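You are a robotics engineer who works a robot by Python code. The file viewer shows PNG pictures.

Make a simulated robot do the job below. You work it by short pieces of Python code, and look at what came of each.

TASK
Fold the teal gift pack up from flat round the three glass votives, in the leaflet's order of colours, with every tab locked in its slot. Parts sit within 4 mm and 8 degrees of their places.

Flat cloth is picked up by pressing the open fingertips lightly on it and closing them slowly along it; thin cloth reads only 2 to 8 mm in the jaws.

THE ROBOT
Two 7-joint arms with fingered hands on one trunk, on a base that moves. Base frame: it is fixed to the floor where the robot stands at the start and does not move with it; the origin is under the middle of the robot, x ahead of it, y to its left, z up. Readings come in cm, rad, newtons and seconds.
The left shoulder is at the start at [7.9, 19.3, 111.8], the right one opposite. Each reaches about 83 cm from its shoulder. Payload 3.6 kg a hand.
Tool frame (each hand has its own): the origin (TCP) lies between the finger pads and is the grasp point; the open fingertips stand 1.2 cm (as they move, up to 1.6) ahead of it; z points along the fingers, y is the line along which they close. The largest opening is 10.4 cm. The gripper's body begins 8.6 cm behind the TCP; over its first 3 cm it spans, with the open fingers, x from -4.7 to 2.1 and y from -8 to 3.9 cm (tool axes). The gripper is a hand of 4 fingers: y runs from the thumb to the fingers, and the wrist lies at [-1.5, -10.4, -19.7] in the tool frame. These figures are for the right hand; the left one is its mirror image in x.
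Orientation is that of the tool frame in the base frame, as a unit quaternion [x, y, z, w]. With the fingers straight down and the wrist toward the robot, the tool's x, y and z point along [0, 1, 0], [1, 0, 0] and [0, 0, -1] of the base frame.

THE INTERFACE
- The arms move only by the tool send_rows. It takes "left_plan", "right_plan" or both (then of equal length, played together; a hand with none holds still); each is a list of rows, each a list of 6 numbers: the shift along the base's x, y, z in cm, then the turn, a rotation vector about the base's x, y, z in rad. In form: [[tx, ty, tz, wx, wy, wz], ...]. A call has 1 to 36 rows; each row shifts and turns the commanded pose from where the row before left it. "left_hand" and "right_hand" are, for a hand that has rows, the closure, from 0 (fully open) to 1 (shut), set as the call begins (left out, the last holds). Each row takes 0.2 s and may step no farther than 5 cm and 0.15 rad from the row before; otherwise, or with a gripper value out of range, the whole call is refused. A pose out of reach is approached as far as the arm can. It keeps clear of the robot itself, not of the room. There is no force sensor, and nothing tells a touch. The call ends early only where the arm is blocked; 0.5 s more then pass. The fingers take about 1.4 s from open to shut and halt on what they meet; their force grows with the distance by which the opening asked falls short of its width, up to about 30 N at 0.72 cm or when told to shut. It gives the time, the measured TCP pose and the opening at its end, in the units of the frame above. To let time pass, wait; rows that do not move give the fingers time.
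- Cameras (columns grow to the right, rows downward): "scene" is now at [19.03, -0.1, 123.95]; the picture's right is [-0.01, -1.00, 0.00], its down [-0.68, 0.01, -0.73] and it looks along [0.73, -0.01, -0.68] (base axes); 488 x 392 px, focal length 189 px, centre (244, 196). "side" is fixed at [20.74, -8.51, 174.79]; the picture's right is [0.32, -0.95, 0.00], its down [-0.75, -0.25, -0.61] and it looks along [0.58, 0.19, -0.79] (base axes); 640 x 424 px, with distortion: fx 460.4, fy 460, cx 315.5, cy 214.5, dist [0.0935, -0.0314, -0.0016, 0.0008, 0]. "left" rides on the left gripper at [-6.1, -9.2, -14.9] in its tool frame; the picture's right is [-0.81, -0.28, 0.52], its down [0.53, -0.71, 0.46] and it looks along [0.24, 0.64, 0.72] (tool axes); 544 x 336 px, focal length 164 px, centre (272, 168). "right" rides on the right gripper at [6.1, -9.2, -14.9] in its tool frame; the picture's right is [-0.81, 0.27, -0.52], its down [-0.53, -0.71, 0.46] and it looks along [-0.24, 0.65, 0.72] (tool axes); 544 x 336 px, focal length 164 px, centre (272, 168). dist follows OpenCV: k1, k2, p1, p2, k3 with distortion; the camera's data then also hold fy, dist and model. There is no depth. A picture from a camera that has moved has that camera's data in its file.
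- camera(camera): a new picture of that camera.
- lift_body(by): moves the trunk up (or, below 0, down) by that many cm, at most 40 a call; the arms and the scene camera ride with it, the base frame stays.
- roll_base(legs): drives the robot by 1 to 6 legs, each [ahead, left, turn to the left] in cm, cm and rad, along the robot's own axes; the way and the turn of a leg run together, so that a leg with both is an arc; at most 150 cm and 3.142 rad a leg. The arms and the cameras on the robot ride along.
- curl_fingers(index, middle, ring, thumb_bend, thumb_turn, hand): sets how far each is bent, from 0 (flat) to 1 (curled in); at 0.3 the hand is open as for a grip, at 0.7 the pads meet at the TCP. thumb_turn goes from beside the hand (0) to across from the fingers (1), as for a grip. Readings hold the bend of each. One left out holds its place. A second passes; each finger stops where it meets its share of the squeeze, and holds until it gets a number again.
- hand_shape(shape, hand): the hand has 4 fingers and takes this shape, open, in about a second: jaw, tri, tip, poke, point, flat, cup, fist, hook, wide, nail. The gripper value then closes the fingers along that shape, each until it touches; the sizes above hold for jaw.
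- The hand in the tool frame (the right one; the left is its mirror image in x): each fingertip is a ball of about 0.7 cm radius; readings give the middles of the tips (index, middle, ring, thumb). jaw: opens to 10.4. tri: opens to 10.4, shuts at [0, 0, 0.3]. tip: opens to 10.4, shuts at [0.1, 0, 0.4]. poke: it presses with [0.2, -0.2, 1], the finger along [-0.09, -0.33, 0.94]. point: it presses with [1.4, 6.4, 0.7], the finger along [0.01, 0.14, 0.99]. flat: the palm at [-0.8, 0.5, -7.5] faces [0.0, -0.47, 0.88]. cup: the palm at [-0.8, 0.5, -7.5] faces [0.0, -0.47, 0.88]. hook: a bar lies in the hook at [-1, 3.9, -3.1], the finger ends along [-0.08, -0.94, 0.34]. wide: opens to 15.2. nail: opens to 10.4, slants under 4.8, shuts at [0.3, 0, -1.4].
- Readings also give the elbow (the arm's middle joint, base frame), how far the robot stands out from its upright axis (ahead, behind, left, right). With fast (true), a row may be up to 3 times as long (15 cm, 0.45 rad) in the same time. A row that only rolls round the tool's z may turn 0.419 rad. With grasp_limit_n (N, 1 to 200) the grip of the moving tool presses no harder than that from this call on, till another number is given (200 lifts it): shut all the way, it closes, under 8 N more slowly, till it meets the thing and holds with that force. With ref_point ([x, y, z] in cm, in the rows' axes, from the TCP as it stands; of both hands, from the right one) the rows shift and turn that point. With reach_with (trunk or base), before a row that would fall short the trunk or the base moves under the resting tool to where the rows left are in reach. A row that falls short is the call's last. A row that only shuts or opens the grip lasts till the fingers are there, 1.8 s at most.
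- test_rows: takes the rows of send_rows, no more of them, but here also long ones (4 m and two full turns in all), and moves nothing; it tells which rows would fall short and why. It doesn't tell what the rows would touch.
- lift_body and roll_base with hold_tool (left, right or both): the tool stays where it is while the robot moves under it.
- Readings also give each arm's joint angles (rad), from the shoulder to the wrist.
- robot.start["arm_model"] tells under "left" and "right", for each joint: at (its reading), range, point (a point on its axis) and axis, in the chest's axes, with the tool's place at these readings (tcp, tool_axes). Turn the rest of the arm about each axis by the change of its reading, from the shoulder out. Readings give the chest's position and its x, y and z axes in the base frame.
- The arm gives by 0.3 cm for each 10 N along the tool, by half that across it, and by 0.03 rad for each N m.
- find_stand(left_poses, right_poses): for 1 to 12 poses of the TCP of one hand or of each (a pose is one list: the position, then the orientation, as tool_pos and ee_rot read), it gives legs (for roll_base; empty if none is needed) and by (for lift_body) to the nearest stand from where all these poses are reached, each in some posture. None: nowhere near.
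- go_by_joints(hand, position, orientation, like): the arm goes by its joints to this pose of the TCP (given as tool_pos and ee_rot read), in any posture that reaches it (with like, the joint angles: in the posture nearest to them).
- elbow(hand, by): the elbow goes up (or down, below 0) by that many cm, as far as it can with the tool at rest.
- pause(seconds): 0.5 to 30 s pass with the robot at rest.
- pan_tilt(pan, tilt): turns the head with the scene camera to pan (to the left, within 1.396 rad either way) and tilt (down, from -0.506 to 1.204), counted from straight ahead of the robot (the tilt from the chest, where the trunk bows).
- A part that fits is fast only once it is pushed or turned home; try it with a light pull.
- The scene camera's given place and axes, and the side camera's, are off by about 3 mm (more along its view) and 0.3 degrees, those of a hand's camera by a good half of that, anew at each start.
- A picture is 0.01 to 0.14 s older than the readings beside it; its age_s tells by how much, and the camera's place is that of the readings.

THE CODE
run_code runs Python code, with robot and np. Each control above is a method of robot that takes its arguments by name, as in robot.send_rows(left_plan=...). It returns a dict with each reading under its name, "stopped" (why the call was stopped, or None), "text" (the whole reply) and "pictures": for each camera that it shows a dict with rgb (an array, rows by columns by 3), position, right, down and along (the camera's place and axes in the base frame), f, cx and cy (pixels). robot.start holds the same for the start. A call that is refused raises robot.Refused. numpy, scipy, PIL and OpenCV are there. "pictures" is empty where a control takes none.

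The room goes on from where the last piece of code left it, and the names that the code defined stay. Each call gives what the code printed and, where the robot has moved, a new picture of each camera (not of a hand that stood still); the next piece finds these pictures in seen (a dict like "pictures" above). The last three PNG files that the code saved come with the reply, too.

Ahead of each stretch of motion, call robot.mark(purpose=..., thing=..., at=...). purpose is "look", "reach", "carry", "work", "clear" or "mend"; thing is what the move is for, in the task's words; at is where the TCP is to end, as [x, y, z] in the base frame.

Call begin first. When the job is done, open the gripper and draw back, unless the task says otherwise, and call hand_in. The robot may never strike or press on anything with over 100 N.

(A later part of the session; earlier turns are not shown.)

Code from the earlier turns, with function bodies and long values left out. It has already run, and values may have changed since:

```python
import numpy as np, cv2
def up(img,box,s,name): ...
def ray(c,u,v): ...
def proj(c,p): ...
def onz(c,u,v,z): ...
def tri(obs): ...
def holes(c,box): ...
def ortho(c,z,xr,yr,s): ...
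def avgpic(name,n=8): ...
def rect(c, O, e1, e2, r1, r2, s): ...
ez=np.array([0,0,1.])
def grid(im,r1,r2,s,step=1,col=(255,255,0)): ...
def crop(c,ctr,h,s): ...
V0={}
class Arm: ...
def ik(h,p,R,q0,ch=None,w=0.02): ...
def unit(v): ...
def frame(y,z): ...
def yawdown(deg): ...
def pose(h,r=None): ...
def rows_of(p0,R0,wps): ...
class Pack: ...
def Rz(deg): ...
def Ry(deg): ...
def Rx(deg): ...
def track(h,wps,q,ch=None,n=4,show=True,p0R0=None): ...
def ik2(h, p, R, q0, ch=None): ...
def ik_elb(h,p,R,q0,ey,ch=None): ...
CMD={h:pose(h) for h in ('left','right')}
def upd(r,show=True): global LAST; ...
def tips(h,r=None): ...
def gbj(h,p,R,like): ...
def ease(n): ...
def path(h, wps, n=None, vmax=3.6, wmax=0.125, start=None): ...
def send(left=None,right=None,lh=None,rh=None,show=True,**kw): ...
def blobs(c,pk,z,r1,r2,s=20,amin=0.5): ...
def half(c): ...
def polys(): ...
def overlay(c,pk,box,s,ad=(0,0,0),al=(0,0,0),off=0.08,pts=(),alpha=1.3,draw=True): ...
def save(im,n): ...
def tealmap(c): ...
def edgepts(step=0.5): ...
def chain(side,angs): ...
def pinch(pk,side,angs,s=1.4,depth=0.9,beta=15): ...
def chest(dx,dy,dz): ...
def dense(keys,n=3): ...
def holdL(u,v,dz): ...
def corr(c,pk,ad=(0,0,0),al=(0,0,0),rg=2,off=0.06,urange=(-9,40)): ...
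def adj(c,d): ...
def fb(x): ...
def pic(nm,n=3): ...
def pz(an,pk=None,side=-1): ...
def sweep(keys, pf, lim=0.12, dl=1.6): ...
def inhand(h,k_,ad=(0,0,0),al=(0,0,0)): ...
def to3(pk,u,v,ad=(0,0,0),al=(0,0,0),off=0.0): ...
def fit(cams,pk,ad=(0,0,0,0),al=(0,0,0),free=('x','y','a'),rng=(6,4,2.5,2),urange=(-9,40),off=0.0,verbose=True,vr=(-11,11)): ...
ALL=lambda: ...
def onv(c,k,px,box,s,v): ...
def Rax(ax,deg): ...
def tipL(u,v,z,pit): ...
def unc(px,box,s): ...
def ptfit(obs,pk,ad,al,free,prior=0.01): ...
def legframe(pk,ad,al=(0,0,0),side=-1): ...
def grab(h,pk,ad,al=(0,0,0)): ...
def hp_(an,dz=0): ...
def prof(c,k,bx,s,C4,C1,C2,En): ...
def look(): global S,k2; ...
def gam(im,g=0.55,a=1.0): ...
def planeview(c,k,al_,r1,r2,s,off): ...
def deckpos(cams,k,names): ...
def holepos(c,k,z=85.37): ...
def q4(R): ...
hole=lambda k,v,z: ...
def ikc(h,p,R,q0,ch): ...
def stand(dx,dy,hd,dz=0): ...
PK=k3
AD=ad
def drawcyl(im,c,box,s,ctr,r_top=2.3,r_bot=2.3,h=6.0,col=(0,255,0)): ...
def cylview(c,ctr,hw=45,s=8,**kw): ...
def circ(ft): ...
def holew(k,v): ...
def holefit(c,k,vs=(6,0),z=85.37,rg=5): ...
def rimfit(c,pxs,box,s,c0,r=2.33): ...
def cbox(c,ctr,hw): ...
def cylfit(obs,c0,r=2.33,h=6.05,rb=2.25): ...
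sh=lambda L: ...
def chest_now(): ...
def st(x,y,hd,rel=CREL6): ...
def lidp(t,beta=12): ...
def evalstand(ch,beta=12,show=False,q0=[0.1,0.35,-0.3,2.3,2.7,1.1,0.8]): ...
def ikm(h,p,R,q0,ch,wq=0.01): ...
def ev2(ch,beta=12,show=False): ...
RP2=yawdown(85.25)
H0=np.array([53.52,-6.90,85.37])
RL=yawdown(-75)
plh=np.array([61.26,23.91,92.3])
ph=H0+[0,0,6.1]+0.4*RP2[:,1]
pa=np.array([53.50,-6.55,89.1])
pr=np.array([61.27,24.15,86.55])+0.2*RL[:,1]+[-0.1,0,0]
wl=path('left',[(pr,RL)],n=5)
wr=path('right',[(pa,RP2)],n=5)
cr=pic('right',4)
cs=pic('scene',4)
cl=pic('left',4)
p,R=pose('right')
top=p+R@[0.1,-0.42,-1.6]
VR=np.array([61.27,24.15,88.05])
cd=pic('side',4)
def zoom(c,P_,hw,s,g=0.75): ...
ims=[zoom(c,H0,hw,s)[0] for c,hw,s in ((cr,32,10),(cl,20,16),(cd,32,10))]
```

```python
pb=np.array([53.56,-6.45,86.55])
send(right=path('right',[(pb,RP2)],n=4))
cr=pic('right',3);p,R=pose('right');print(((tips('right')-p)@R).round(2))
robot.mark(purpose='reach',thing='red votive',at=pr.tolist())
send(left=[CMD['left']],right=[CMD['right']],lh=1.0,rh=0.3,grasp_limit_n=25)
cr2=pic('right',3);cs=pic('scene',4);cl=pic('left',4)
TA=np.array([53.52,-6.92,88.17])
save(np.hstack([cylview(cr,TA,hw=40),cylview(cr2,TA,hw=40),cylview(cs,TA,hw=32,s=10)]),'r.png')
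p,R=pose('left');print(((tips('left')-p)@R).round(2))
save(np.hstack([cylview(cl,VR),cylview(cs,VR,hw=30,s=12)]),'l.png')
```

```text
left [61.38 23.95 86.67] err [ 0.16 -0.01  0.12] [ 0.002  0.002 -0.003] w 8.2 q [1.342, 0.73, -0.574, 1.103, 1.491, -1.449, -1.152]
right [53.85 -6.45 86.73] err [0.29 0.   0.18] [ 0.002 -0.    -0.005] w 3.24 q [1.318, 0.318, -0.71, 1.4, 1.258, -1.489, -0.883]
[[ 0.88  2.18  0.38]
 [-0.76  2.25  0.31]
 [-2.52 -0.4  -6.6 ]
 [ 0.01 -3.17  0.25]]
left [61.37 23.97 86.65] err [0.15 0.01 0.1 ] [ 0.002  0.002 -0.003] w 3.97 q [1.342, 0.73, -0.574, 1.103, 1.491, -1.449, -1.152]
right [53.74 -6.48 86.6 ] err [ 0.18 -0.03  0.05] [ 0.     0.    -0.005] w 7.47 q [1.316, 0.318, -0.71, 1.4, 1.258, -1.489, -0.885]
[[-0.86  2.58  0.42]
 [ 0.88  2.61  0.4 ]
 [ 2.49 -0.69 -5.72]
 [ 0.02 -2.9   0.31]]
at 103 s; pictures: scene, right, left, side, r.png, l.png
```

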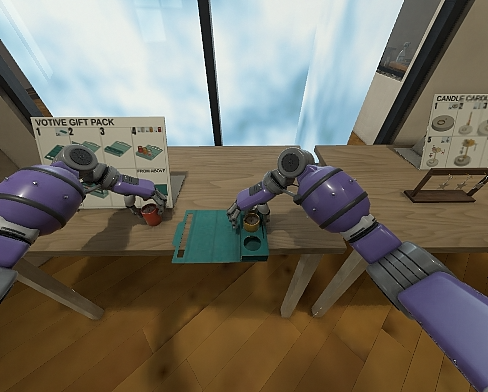

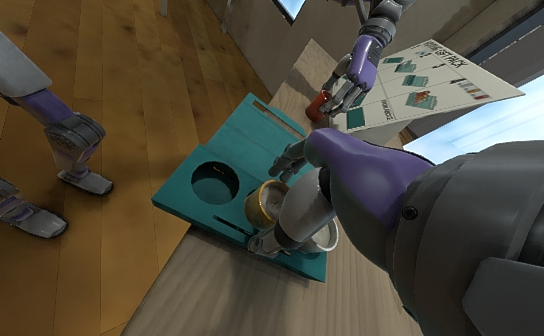

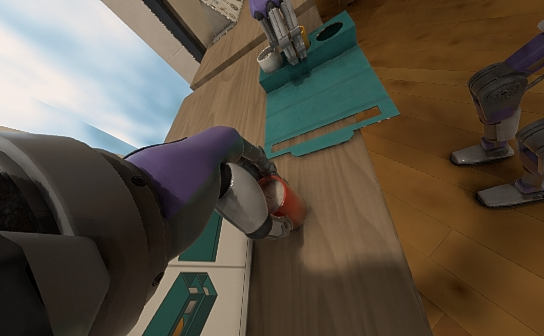

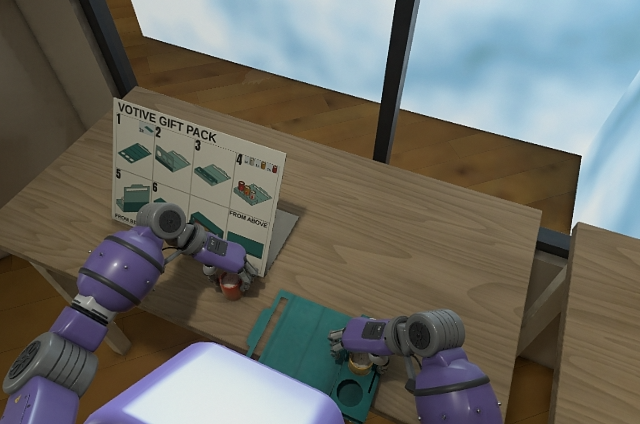

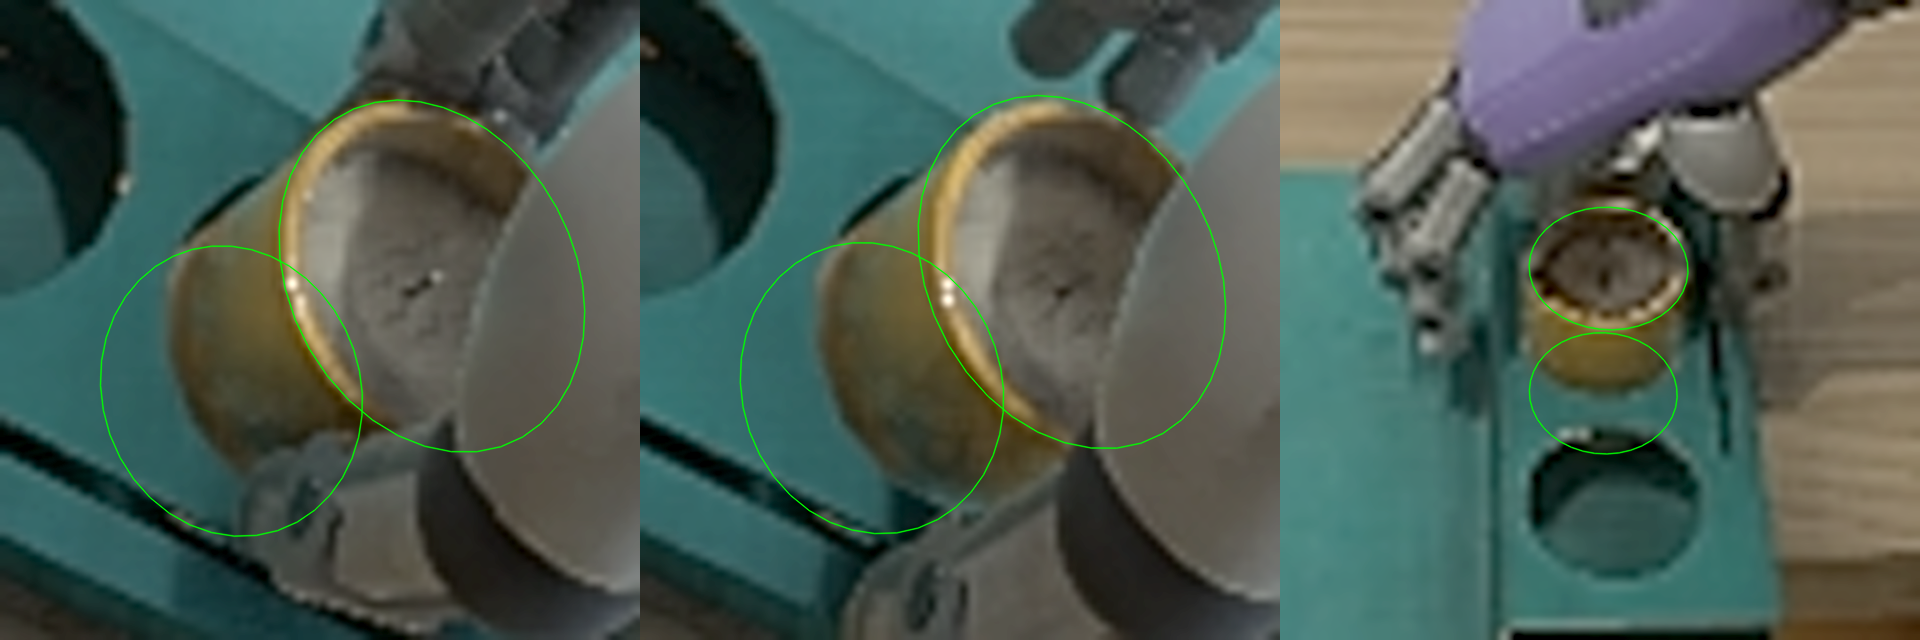

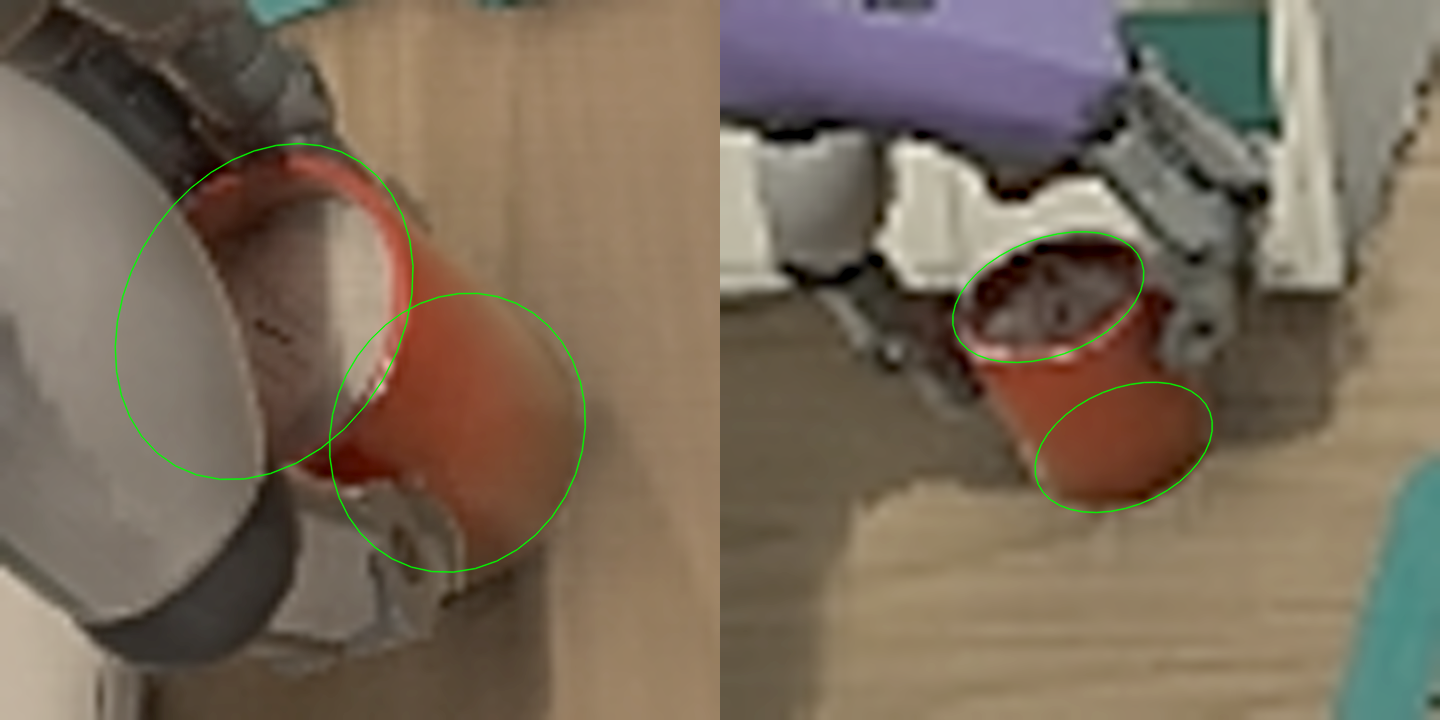

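```python
def tiltR(k,deg):
    a=np.radians(deg);return frame(k.u*np.cos(a)+ez*np.sin(a),k.u*np.sin(a)-ez*np.cos(a))
RH=tiltR(PK,40);RL2=yawdown(-90)
H6=np.array([47.50,-6.43,85.37])
plv=H6+[0,0,6.1]+0.3*RL2[:,1]
ppre=PK.w(4.6,-5.0,5.6)
wl=path('left',[(pr+[-0.3,-0.6,4.0],RL),(np.array([51.5,2.5,93.0]),yawdown(-86)),(plv,RL2)])
n=len(wl)
wr=path('right',[(pb+[0,-0.1,4.3],RP2),(PK.w(6.5,-3.5,8.3),tiltR(PK,24)),(ppre,RH)],n=n)
t=robot.test_rows(right_plan=rows_of(*CMD['right'],wr),left_plan=rows_of(*CMD['left'],wl));print(n,t['text'][:300])
for a,b_ in zip(wl,wr): print(PK.loc(a[0]).round(1),PK.loc(b_[0]).round(1))
```

```text
13 every row is in reach
left fingertips at the last pose, as now bent (base frame): [[46.7, -9.3, 91.0], [48.5, -9.3, 91.0], [50.1, -6.0, 97.1], [47.6, -3.9, 91.1]]
right fingertips at the last pose, as now bent (base frame): [[57.4, -10.2, 90.1], [59.2, -10.3, 90.2], [60.2, -18.1, 91.4], [57.7, -17.1
[42.4 -5.2  6.4] [11.6 -0.1  5.9]
[41.7 -4.9  8.7] [11.5 -0.1  8.3]
[40.2 -4.4  9.3] [11.4 -0.2  8.8]
[37.7 -3.5  9.9] [10.8 -0.6  8.8]
[34.5 -2.3 10.3] [ 9.9 -1.2  8.7]
[31.  -1.1 10.6] [ 8.8 -1.9  8.6]
[27.2  0.3 10.8] [ 7.7 -2.7  8.5]
[23.6  1.5 10.9] [ 6.7 -3.3  8.4]
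[20.4  2.6 11. ] [ 6.1 -3.8  8.1]
[17.4  3.7 10.8] [ 5.6 -4.2  7.5]
[14.4  4.7 10.3] [ 5.1 -4.6  6.7]
[12.   5.5  9.7] [ 4.7 -4.9  6. ]
[10.8  5.9  9.4] [ 4.6 -5.   5.6]
at 103 s; pictures: scene, side
```

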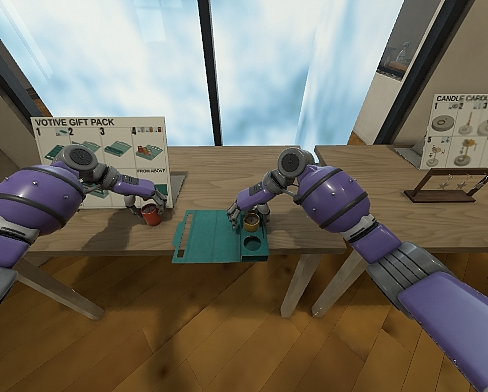

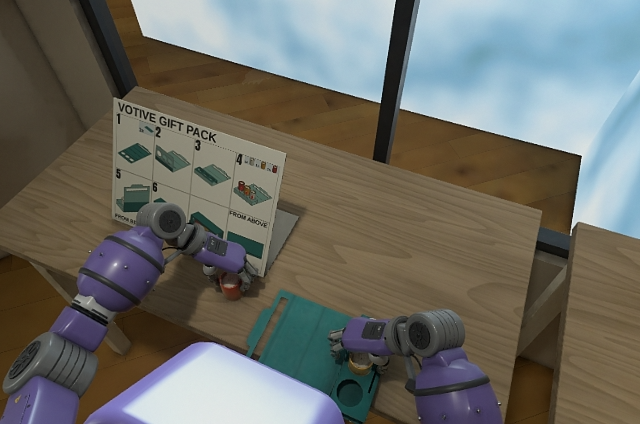

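```python
robot.mark(purpose='carry',thing='red votive',at=[47.5,-6.7,86.6])
send(left=wl,right=wr)
cr=pic('right',5);cs=pic('scene',5);cl=pic('left',5);cd=pic('side',5)
p,R=pose('left');top=p+R@[0.0,-0.3,-1.45]
print(((tips('left')-p)@R).round(2),top.round(2))
save(np.hstack([cylview(cl,top,hw=40),cylview(cs,top,hw=32,s=10),cylview(cr,top,hw=32,s=10)]),'l.png')
```

```text
left [47.73 -6.86 91.3 ] err [ 0.23 -0.13 -0.17] [-0.002  0.002  0.002] w 3.46 q [1.349, 0.375, -0.843, 1.752, 1.236, -1.44, -0.443]
right [ 57.97 -13.93  87.67] err [ 0.15 -0.09  0.03] [ 0.003 -0.     0.002] w 7.47 q [1.319, 0.298, -0.311, 0.731, 1.773, -1.593, -1.618]
[[-0.86  2.58  0.42]
 [ 0.88  2.61  0.4 ]
 [ 2.51 -0.43 -6.58]
 [ 0.02 -2.9   0.31]] [47.73 -6.56 92.75]
at 106 s; pictures: scene, right, left, side, l.png
```

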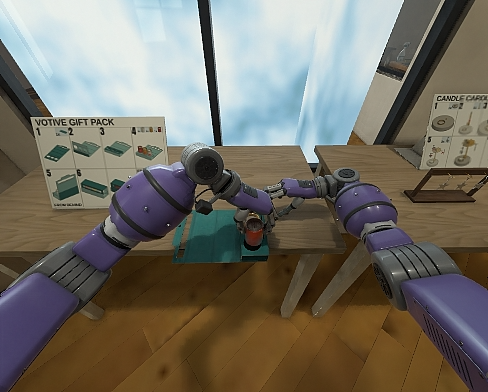

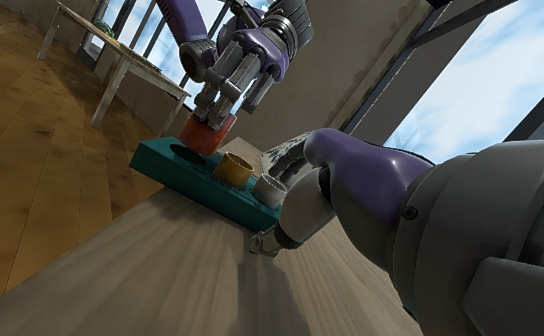

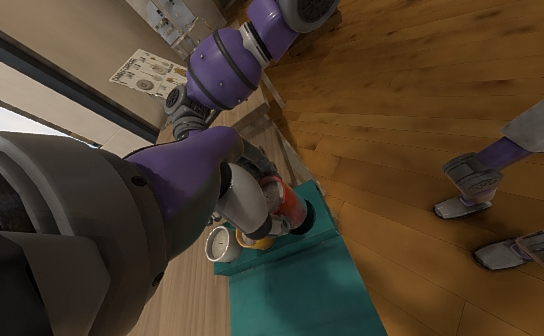

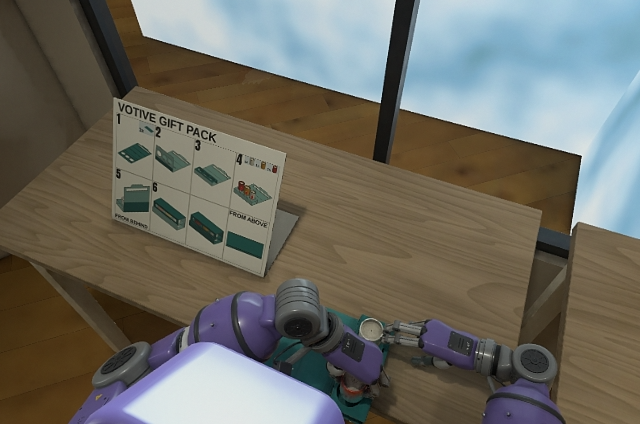

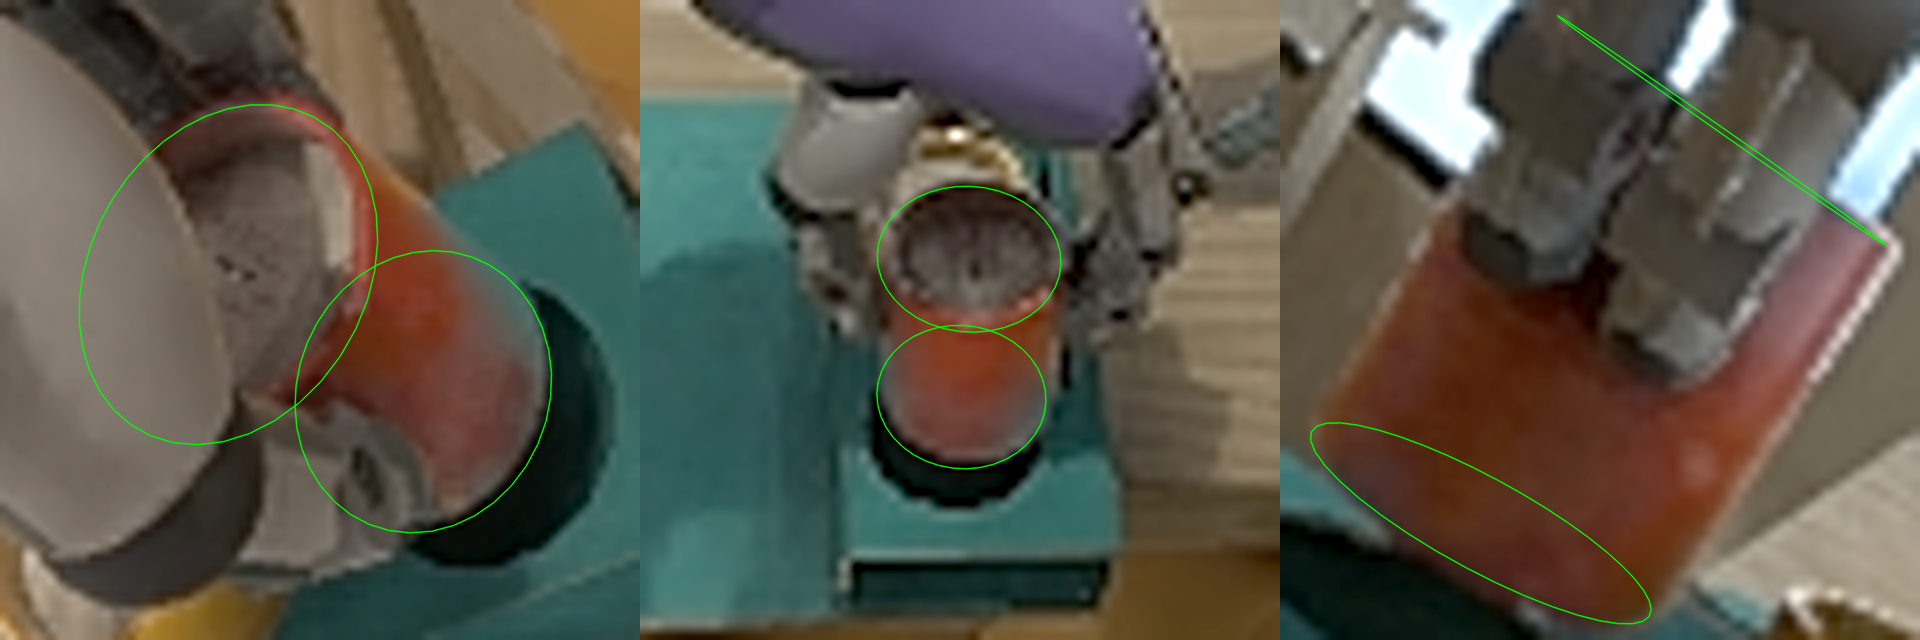

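```python
holefit(cl,PK,(6,));holefit(cs,PK,(6,))
for cams,nm in (([cs],'scene'),([cl],'left'),([cr],'right'),([cs,cl,cr,cd],'all')):
    print(nm)
    try:
        k_,a1,a2=fit(cams,PK,AD,(1,0,0),free=('x','y','a'),rng=(3,2,2),urange=(15.6,40))
    except Exception as e: print(e)
def ov(c,P_,hw,s,k=None,ad=None,al=(1,0,0),hh=None,draw=True,alpha=1.5):
    hh=hh or hw
    q=proj(half(c),np.array(P_,float));x0=int(np.clip(q[0]-hw,0,c['rgb'].shape[1]-2*hw));y0=int(np.clip(q[1]-hh,0,c['rgb'].shape[0]-2*hh))
    return overlay(c,k or PK,(x0,y0,x0+2*hw,y0+2*hh),s,ad or AD,al,0.0,alpha=alpha,draw=draw)
save(np.vstack([ov(cs,PK.w(12,9.8,1.5),30,24,hh=14),ov(cs,PK.w(12,9.8,1.5),30,24,hh=14,draw=False)]),'s.png')
save(np.hstack([ov(cr,PK.w(9,9.8,1.5),30,14,alpha=2.2),ov(cl,PK.w(12,9.8,1.5),42,10)]),'r.png')
```

```text
hole 6 [47.51 -6.3 ] r 2.48 n 30 model [47.41 -6.34]
hole 6 [47.51 -6.4 ] r 2.46 n 33 model [47.41 -6.34]
scene
{'x': 52.41, 'y': -18.07, 'a': 85.18} n [135] med 0.13
left
{'x': 53.27, 'y': -10.46, 'a': 85.75} n [2] med 0.01
right
{'x': 58.17, 'y': -20.17, 'a': 92.86} n [3] med 0.06
all
{'x': 52.55, 'y': -18.07, 'a': 85.43} n [135, 28, 0, 10] med 0.18
at 106 s; pictures: s.png, r.png
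```

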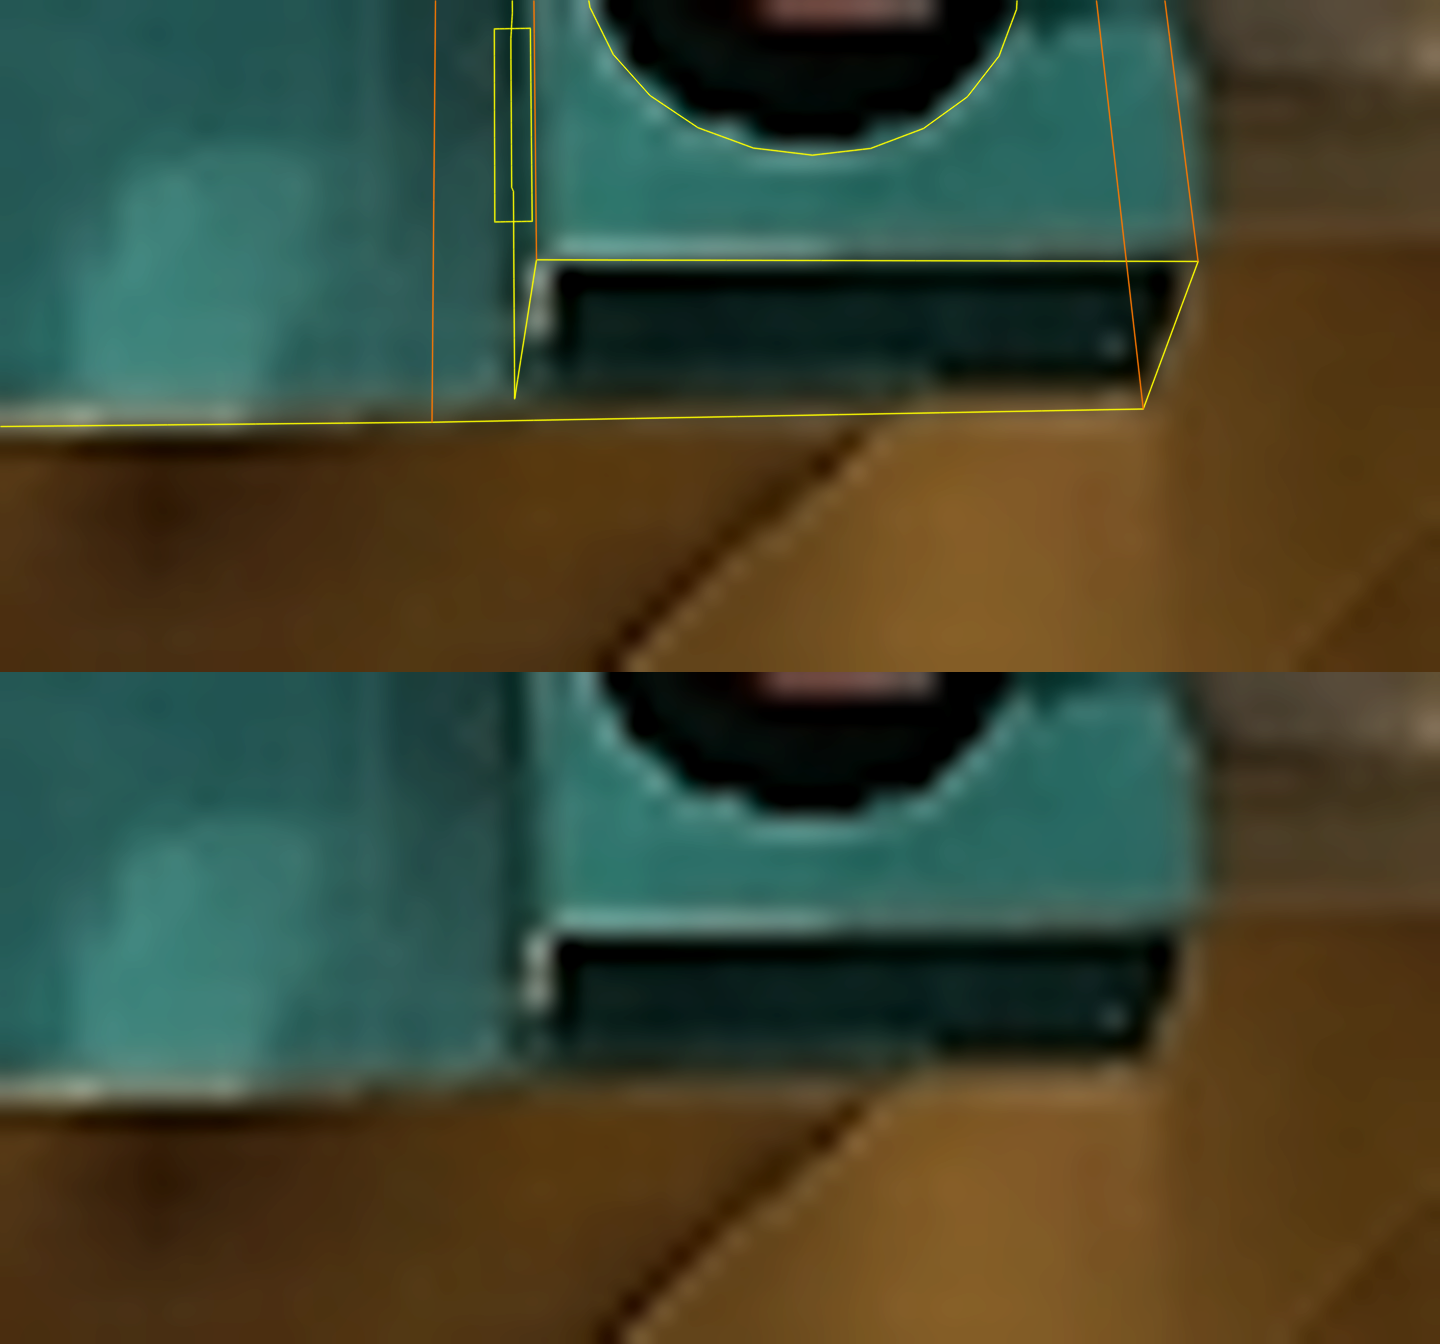

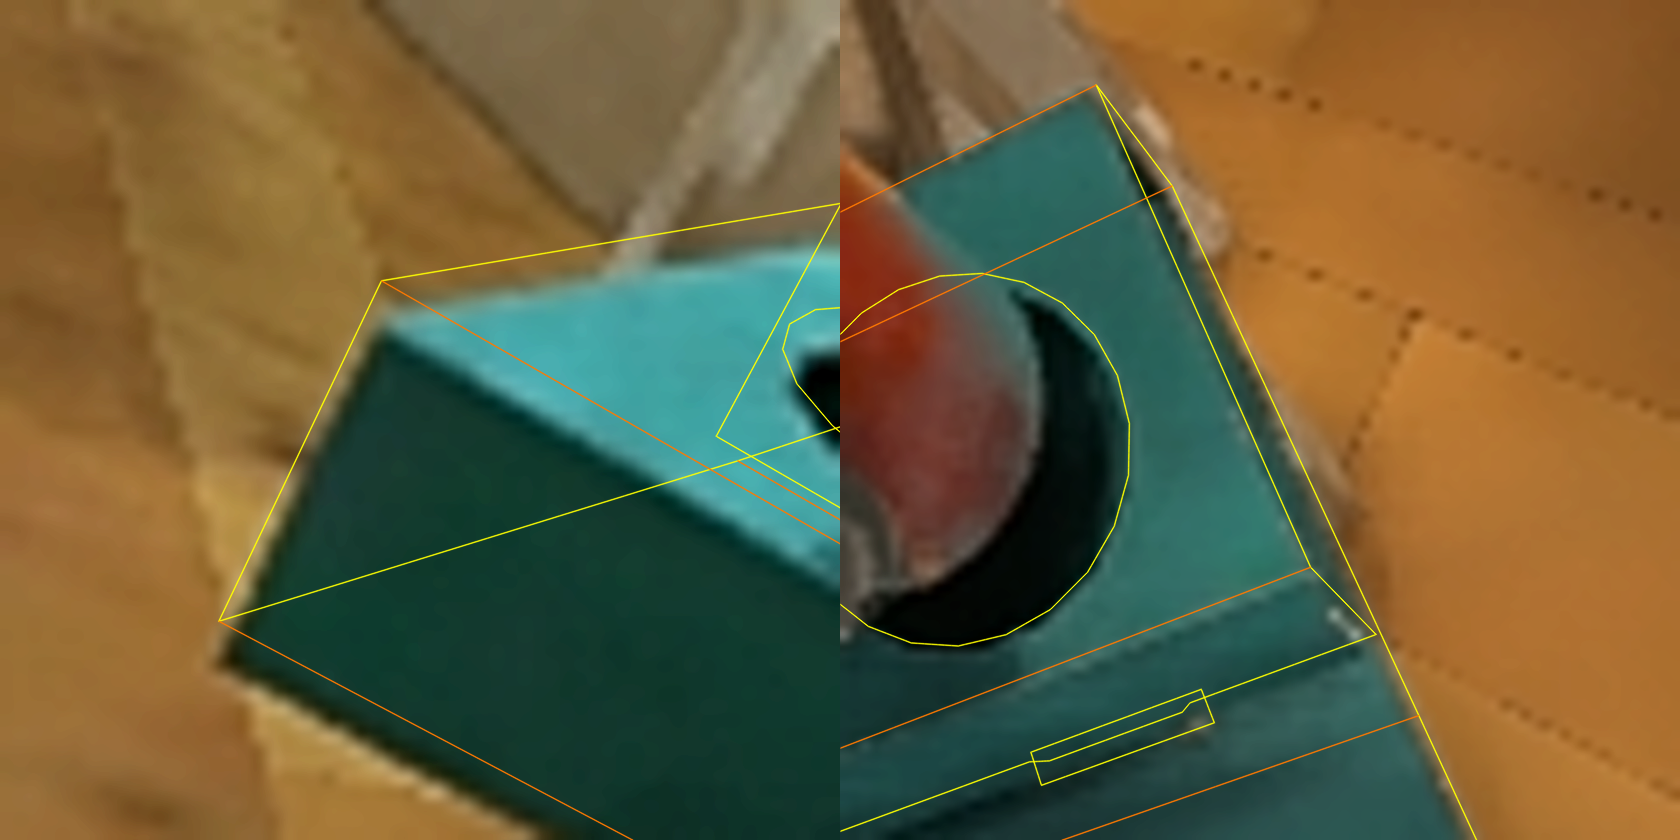

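```python
pl2=np.array([47.2,-6.40,89.0])
wl=path('left',[(pl2+[0,0,1.7],RL2),(pl2,RL2)],n=6)
wr=path('right',[(PK.w(5.6,-6.8,5.4),RH)],n=6)
send(left=wl,right=wr,rh=1.0,grasp_limit_n=25)
cr=pic('right',4);cs=pic('scene',4);cl=pic('left',4)
p,R=pose('left');top=p+R@[0.08,-0.2,-1.45]
print(((tips('left')-p)@R).round(2),top.round(2))
print([PK.loc(t).round(2) for t in tips('right')])
save(np.hstack([zoom(cl,H6,40,8)[0],zoom(cs,H6,32,10)[0],zoom(cr,H6+[0,0,2],32,10)[0]]),'l.png')
```

```text
left [47.32 -6.37 88.94] err [ 0.12  0.03 -0.06] [-0.002  0.002  0.002] w 3.46 q [1.309, 0.403, -0.874, 1.752, 1.223, -1.386, -0.471]
right [ 59.77 -12.86  87.4 ] err [ 0.07  0.13 -0.04] [0. 0. 0.] w 3.61 q [1.445, 0.236, -0.332, 0.48, 1.747, -1.606, -1.733]
[[-0.86  2.58  0.42]
 [ 0.88  2.61  0.4 ]
 [ 2.51 -0.43 -6.58]
 [ 0.02 -2.9   0.31]] [47.4  -6.17 90.39]
[array([ 7.91, -5.99,  6.68]), array([ 7.62, -7.84,  6.44]), array([ 1.7 , -9.41,  9.05]), array([ 3.8 , -6.83,  3.31])]
at 109 s; pictures: scene, right, left, side, l.png
```

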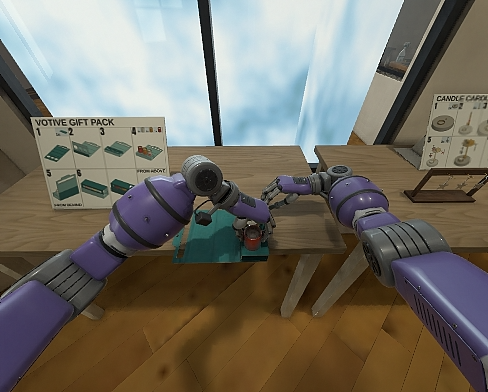

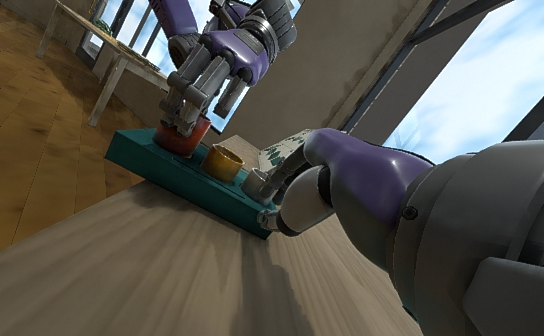

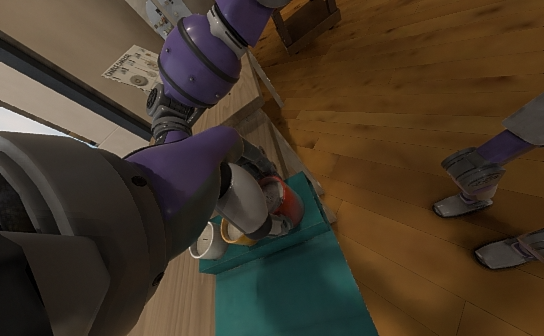

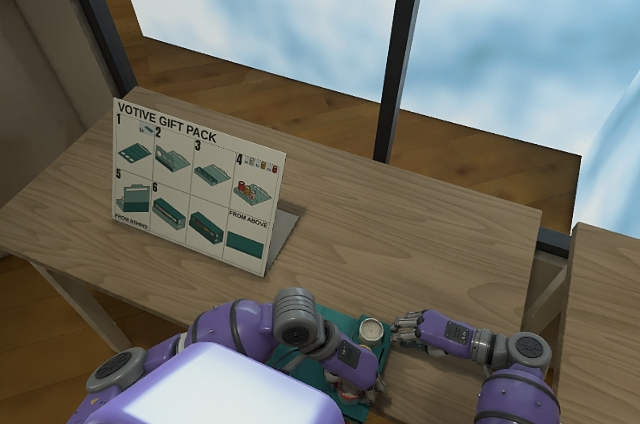

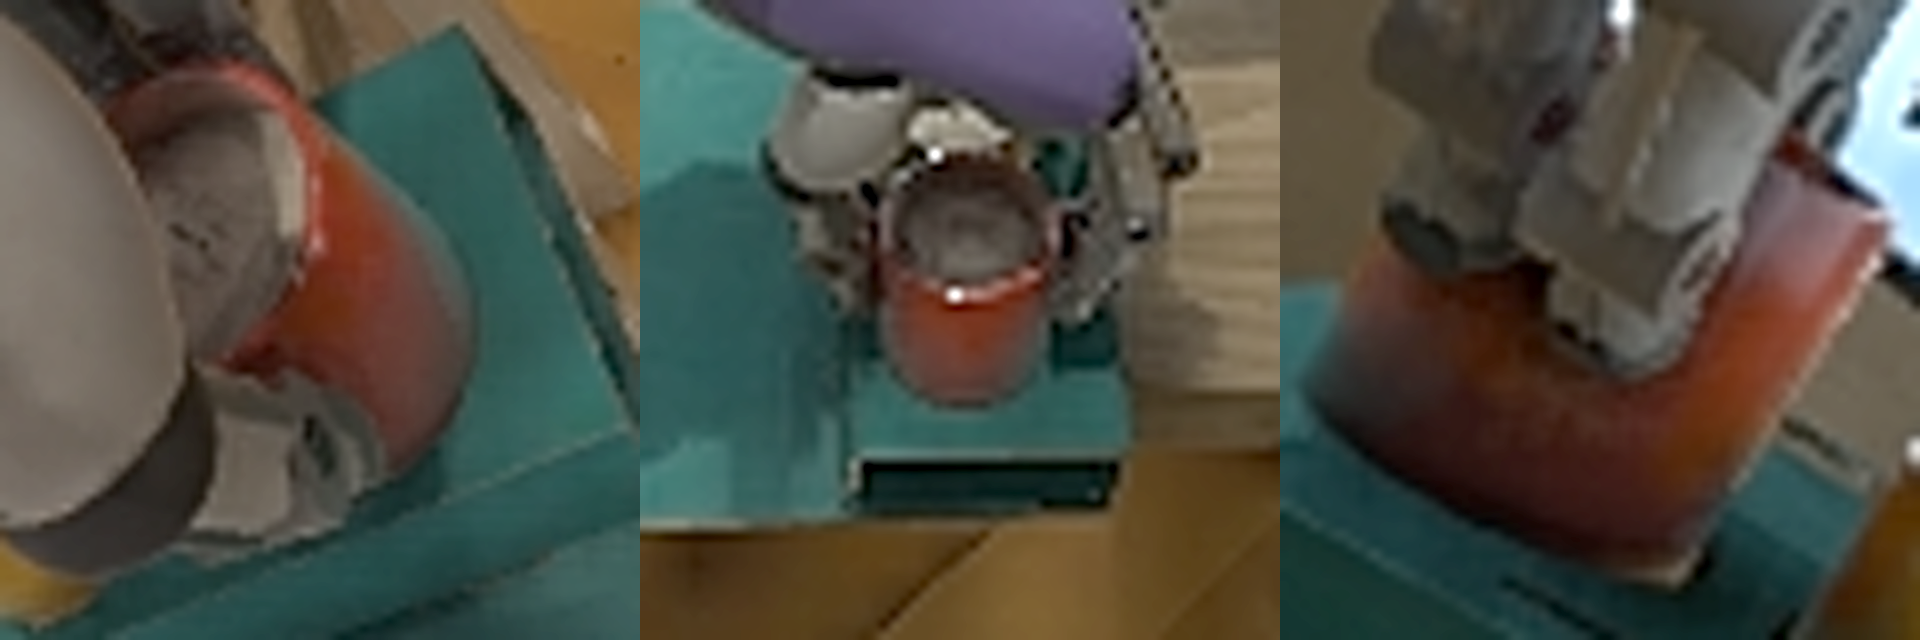

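```python
r=robot.camera(camera='right');print(r['text'][:900])
upd(r,False);print([PK.loc(t).round(2) for t in tips('right')])
cr=pic('right',4);cd=pic('side',4)
TW=np.array([59.5,-7.35,88.17])
save(np.hstack([cylview(cr,TW,hw=40),cylview(cd,TW,hw=32,s=10),cylview(cl,TW,hw=32,s=10)]),'r.png')
save(ov(cs,PK.w(14,4,1.5),50,14,hh=30),'s.png')
```

```text
taken
[array([ 7.91, -5.99,  6.68]), array([ 7.62, -7.84,  6.44]), array([ 1.7 , -9.41,  9.05]), array([ 3.8 , -6.83,  3.31])]
at 109 s; pictures: r.png, s.png
```

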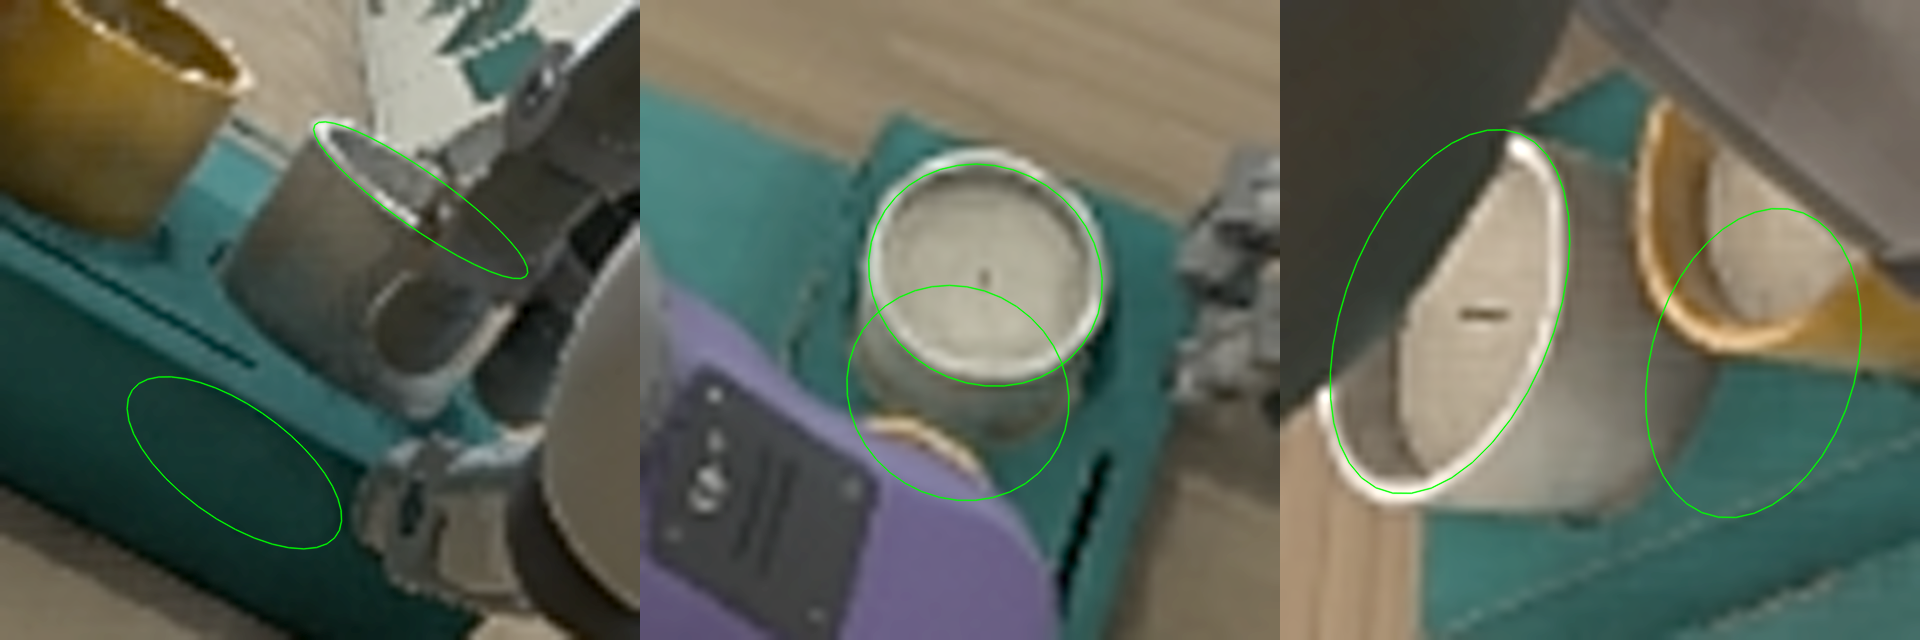

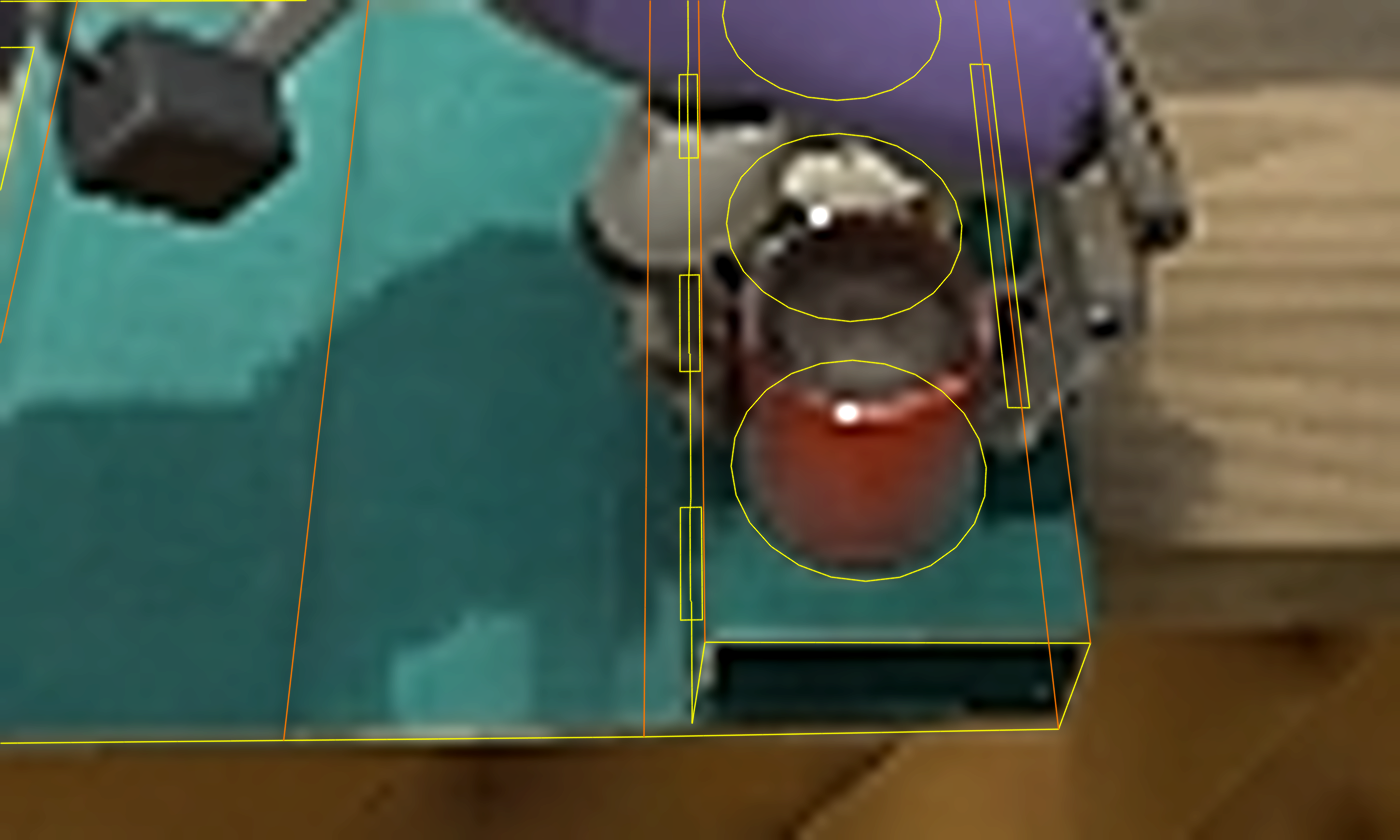

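```python
pl3=np.array([47.25,-6.38,86.65])
send(left=path('left',[(pl3,RL2)],n=4))
print([PK.loc(t).round(2) for t in tips('right')])
robot.mark(purpose='clear',thing='red votive',at=(pl3+[0,0,5]).tolist())
send(left=[CMD['left']],lh=0.33,grasp_limit_n=200)
cr=pic('right',4);cs=pic('scene',4);cl=pic('left',4)
TR=np.array([47.5,-6.35,88.17])
save(np.hstack([cylview(cl,TR,hw=40),cylview(cs,TR,hw=32,s=10),cylview(cr,TR,hw=32,s=10)]),'l.png')
print([PK.loc(t).round(2) for t in tips('left')])
```

```text
left [47.32 -6.43 86.63] err [ 0.07 -0.05 -0.02] [-0.002 -0.     0.002] w 3.46 q [1.274, 0.401, -0.888, 1.724, 1.201, -1.346, -0.51]
right [ 59.76 -12.87  87.41] err [ 0.06  0.12 -0.03] [0. 0. 0.] w 0.0 q [1.443, 0.236, -0.332, 0.482, 1.747, -1.604, -1.731]
[array([ 5.99, -5.85,  5.23]), array([ 5.42, -7.79,  5.08]), array([ 1.25, -9.3 ,  9.61]), array([ 5.95, -6.77,  5.68])]
left [47.29 -6.33 86.59] err [ 0.04  0.05 -0.06] [-0.002  0.002  0.002] w 7.12 q [1.272, 0.401, -0.888, 1.724, 1.199, -1.344, -0.51]
right [ 59.77 -12.88  87.4 ] err [ 0.07  0.11 -0.04] [ 0.    -0.002 -0.001] w 0.0 q [1.443, 0.236, -0.332, 0.482, 1.747, -1.604, -1.731]
[array([6.92, 6.75, 4.19]), array([7.07, 4.84, 4.15]), array([12.11,  3.65, 10.15]), array([15.48,  6.43,  4.24])]
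at 112 s; pictures: scene, right, left, side, l.png
```

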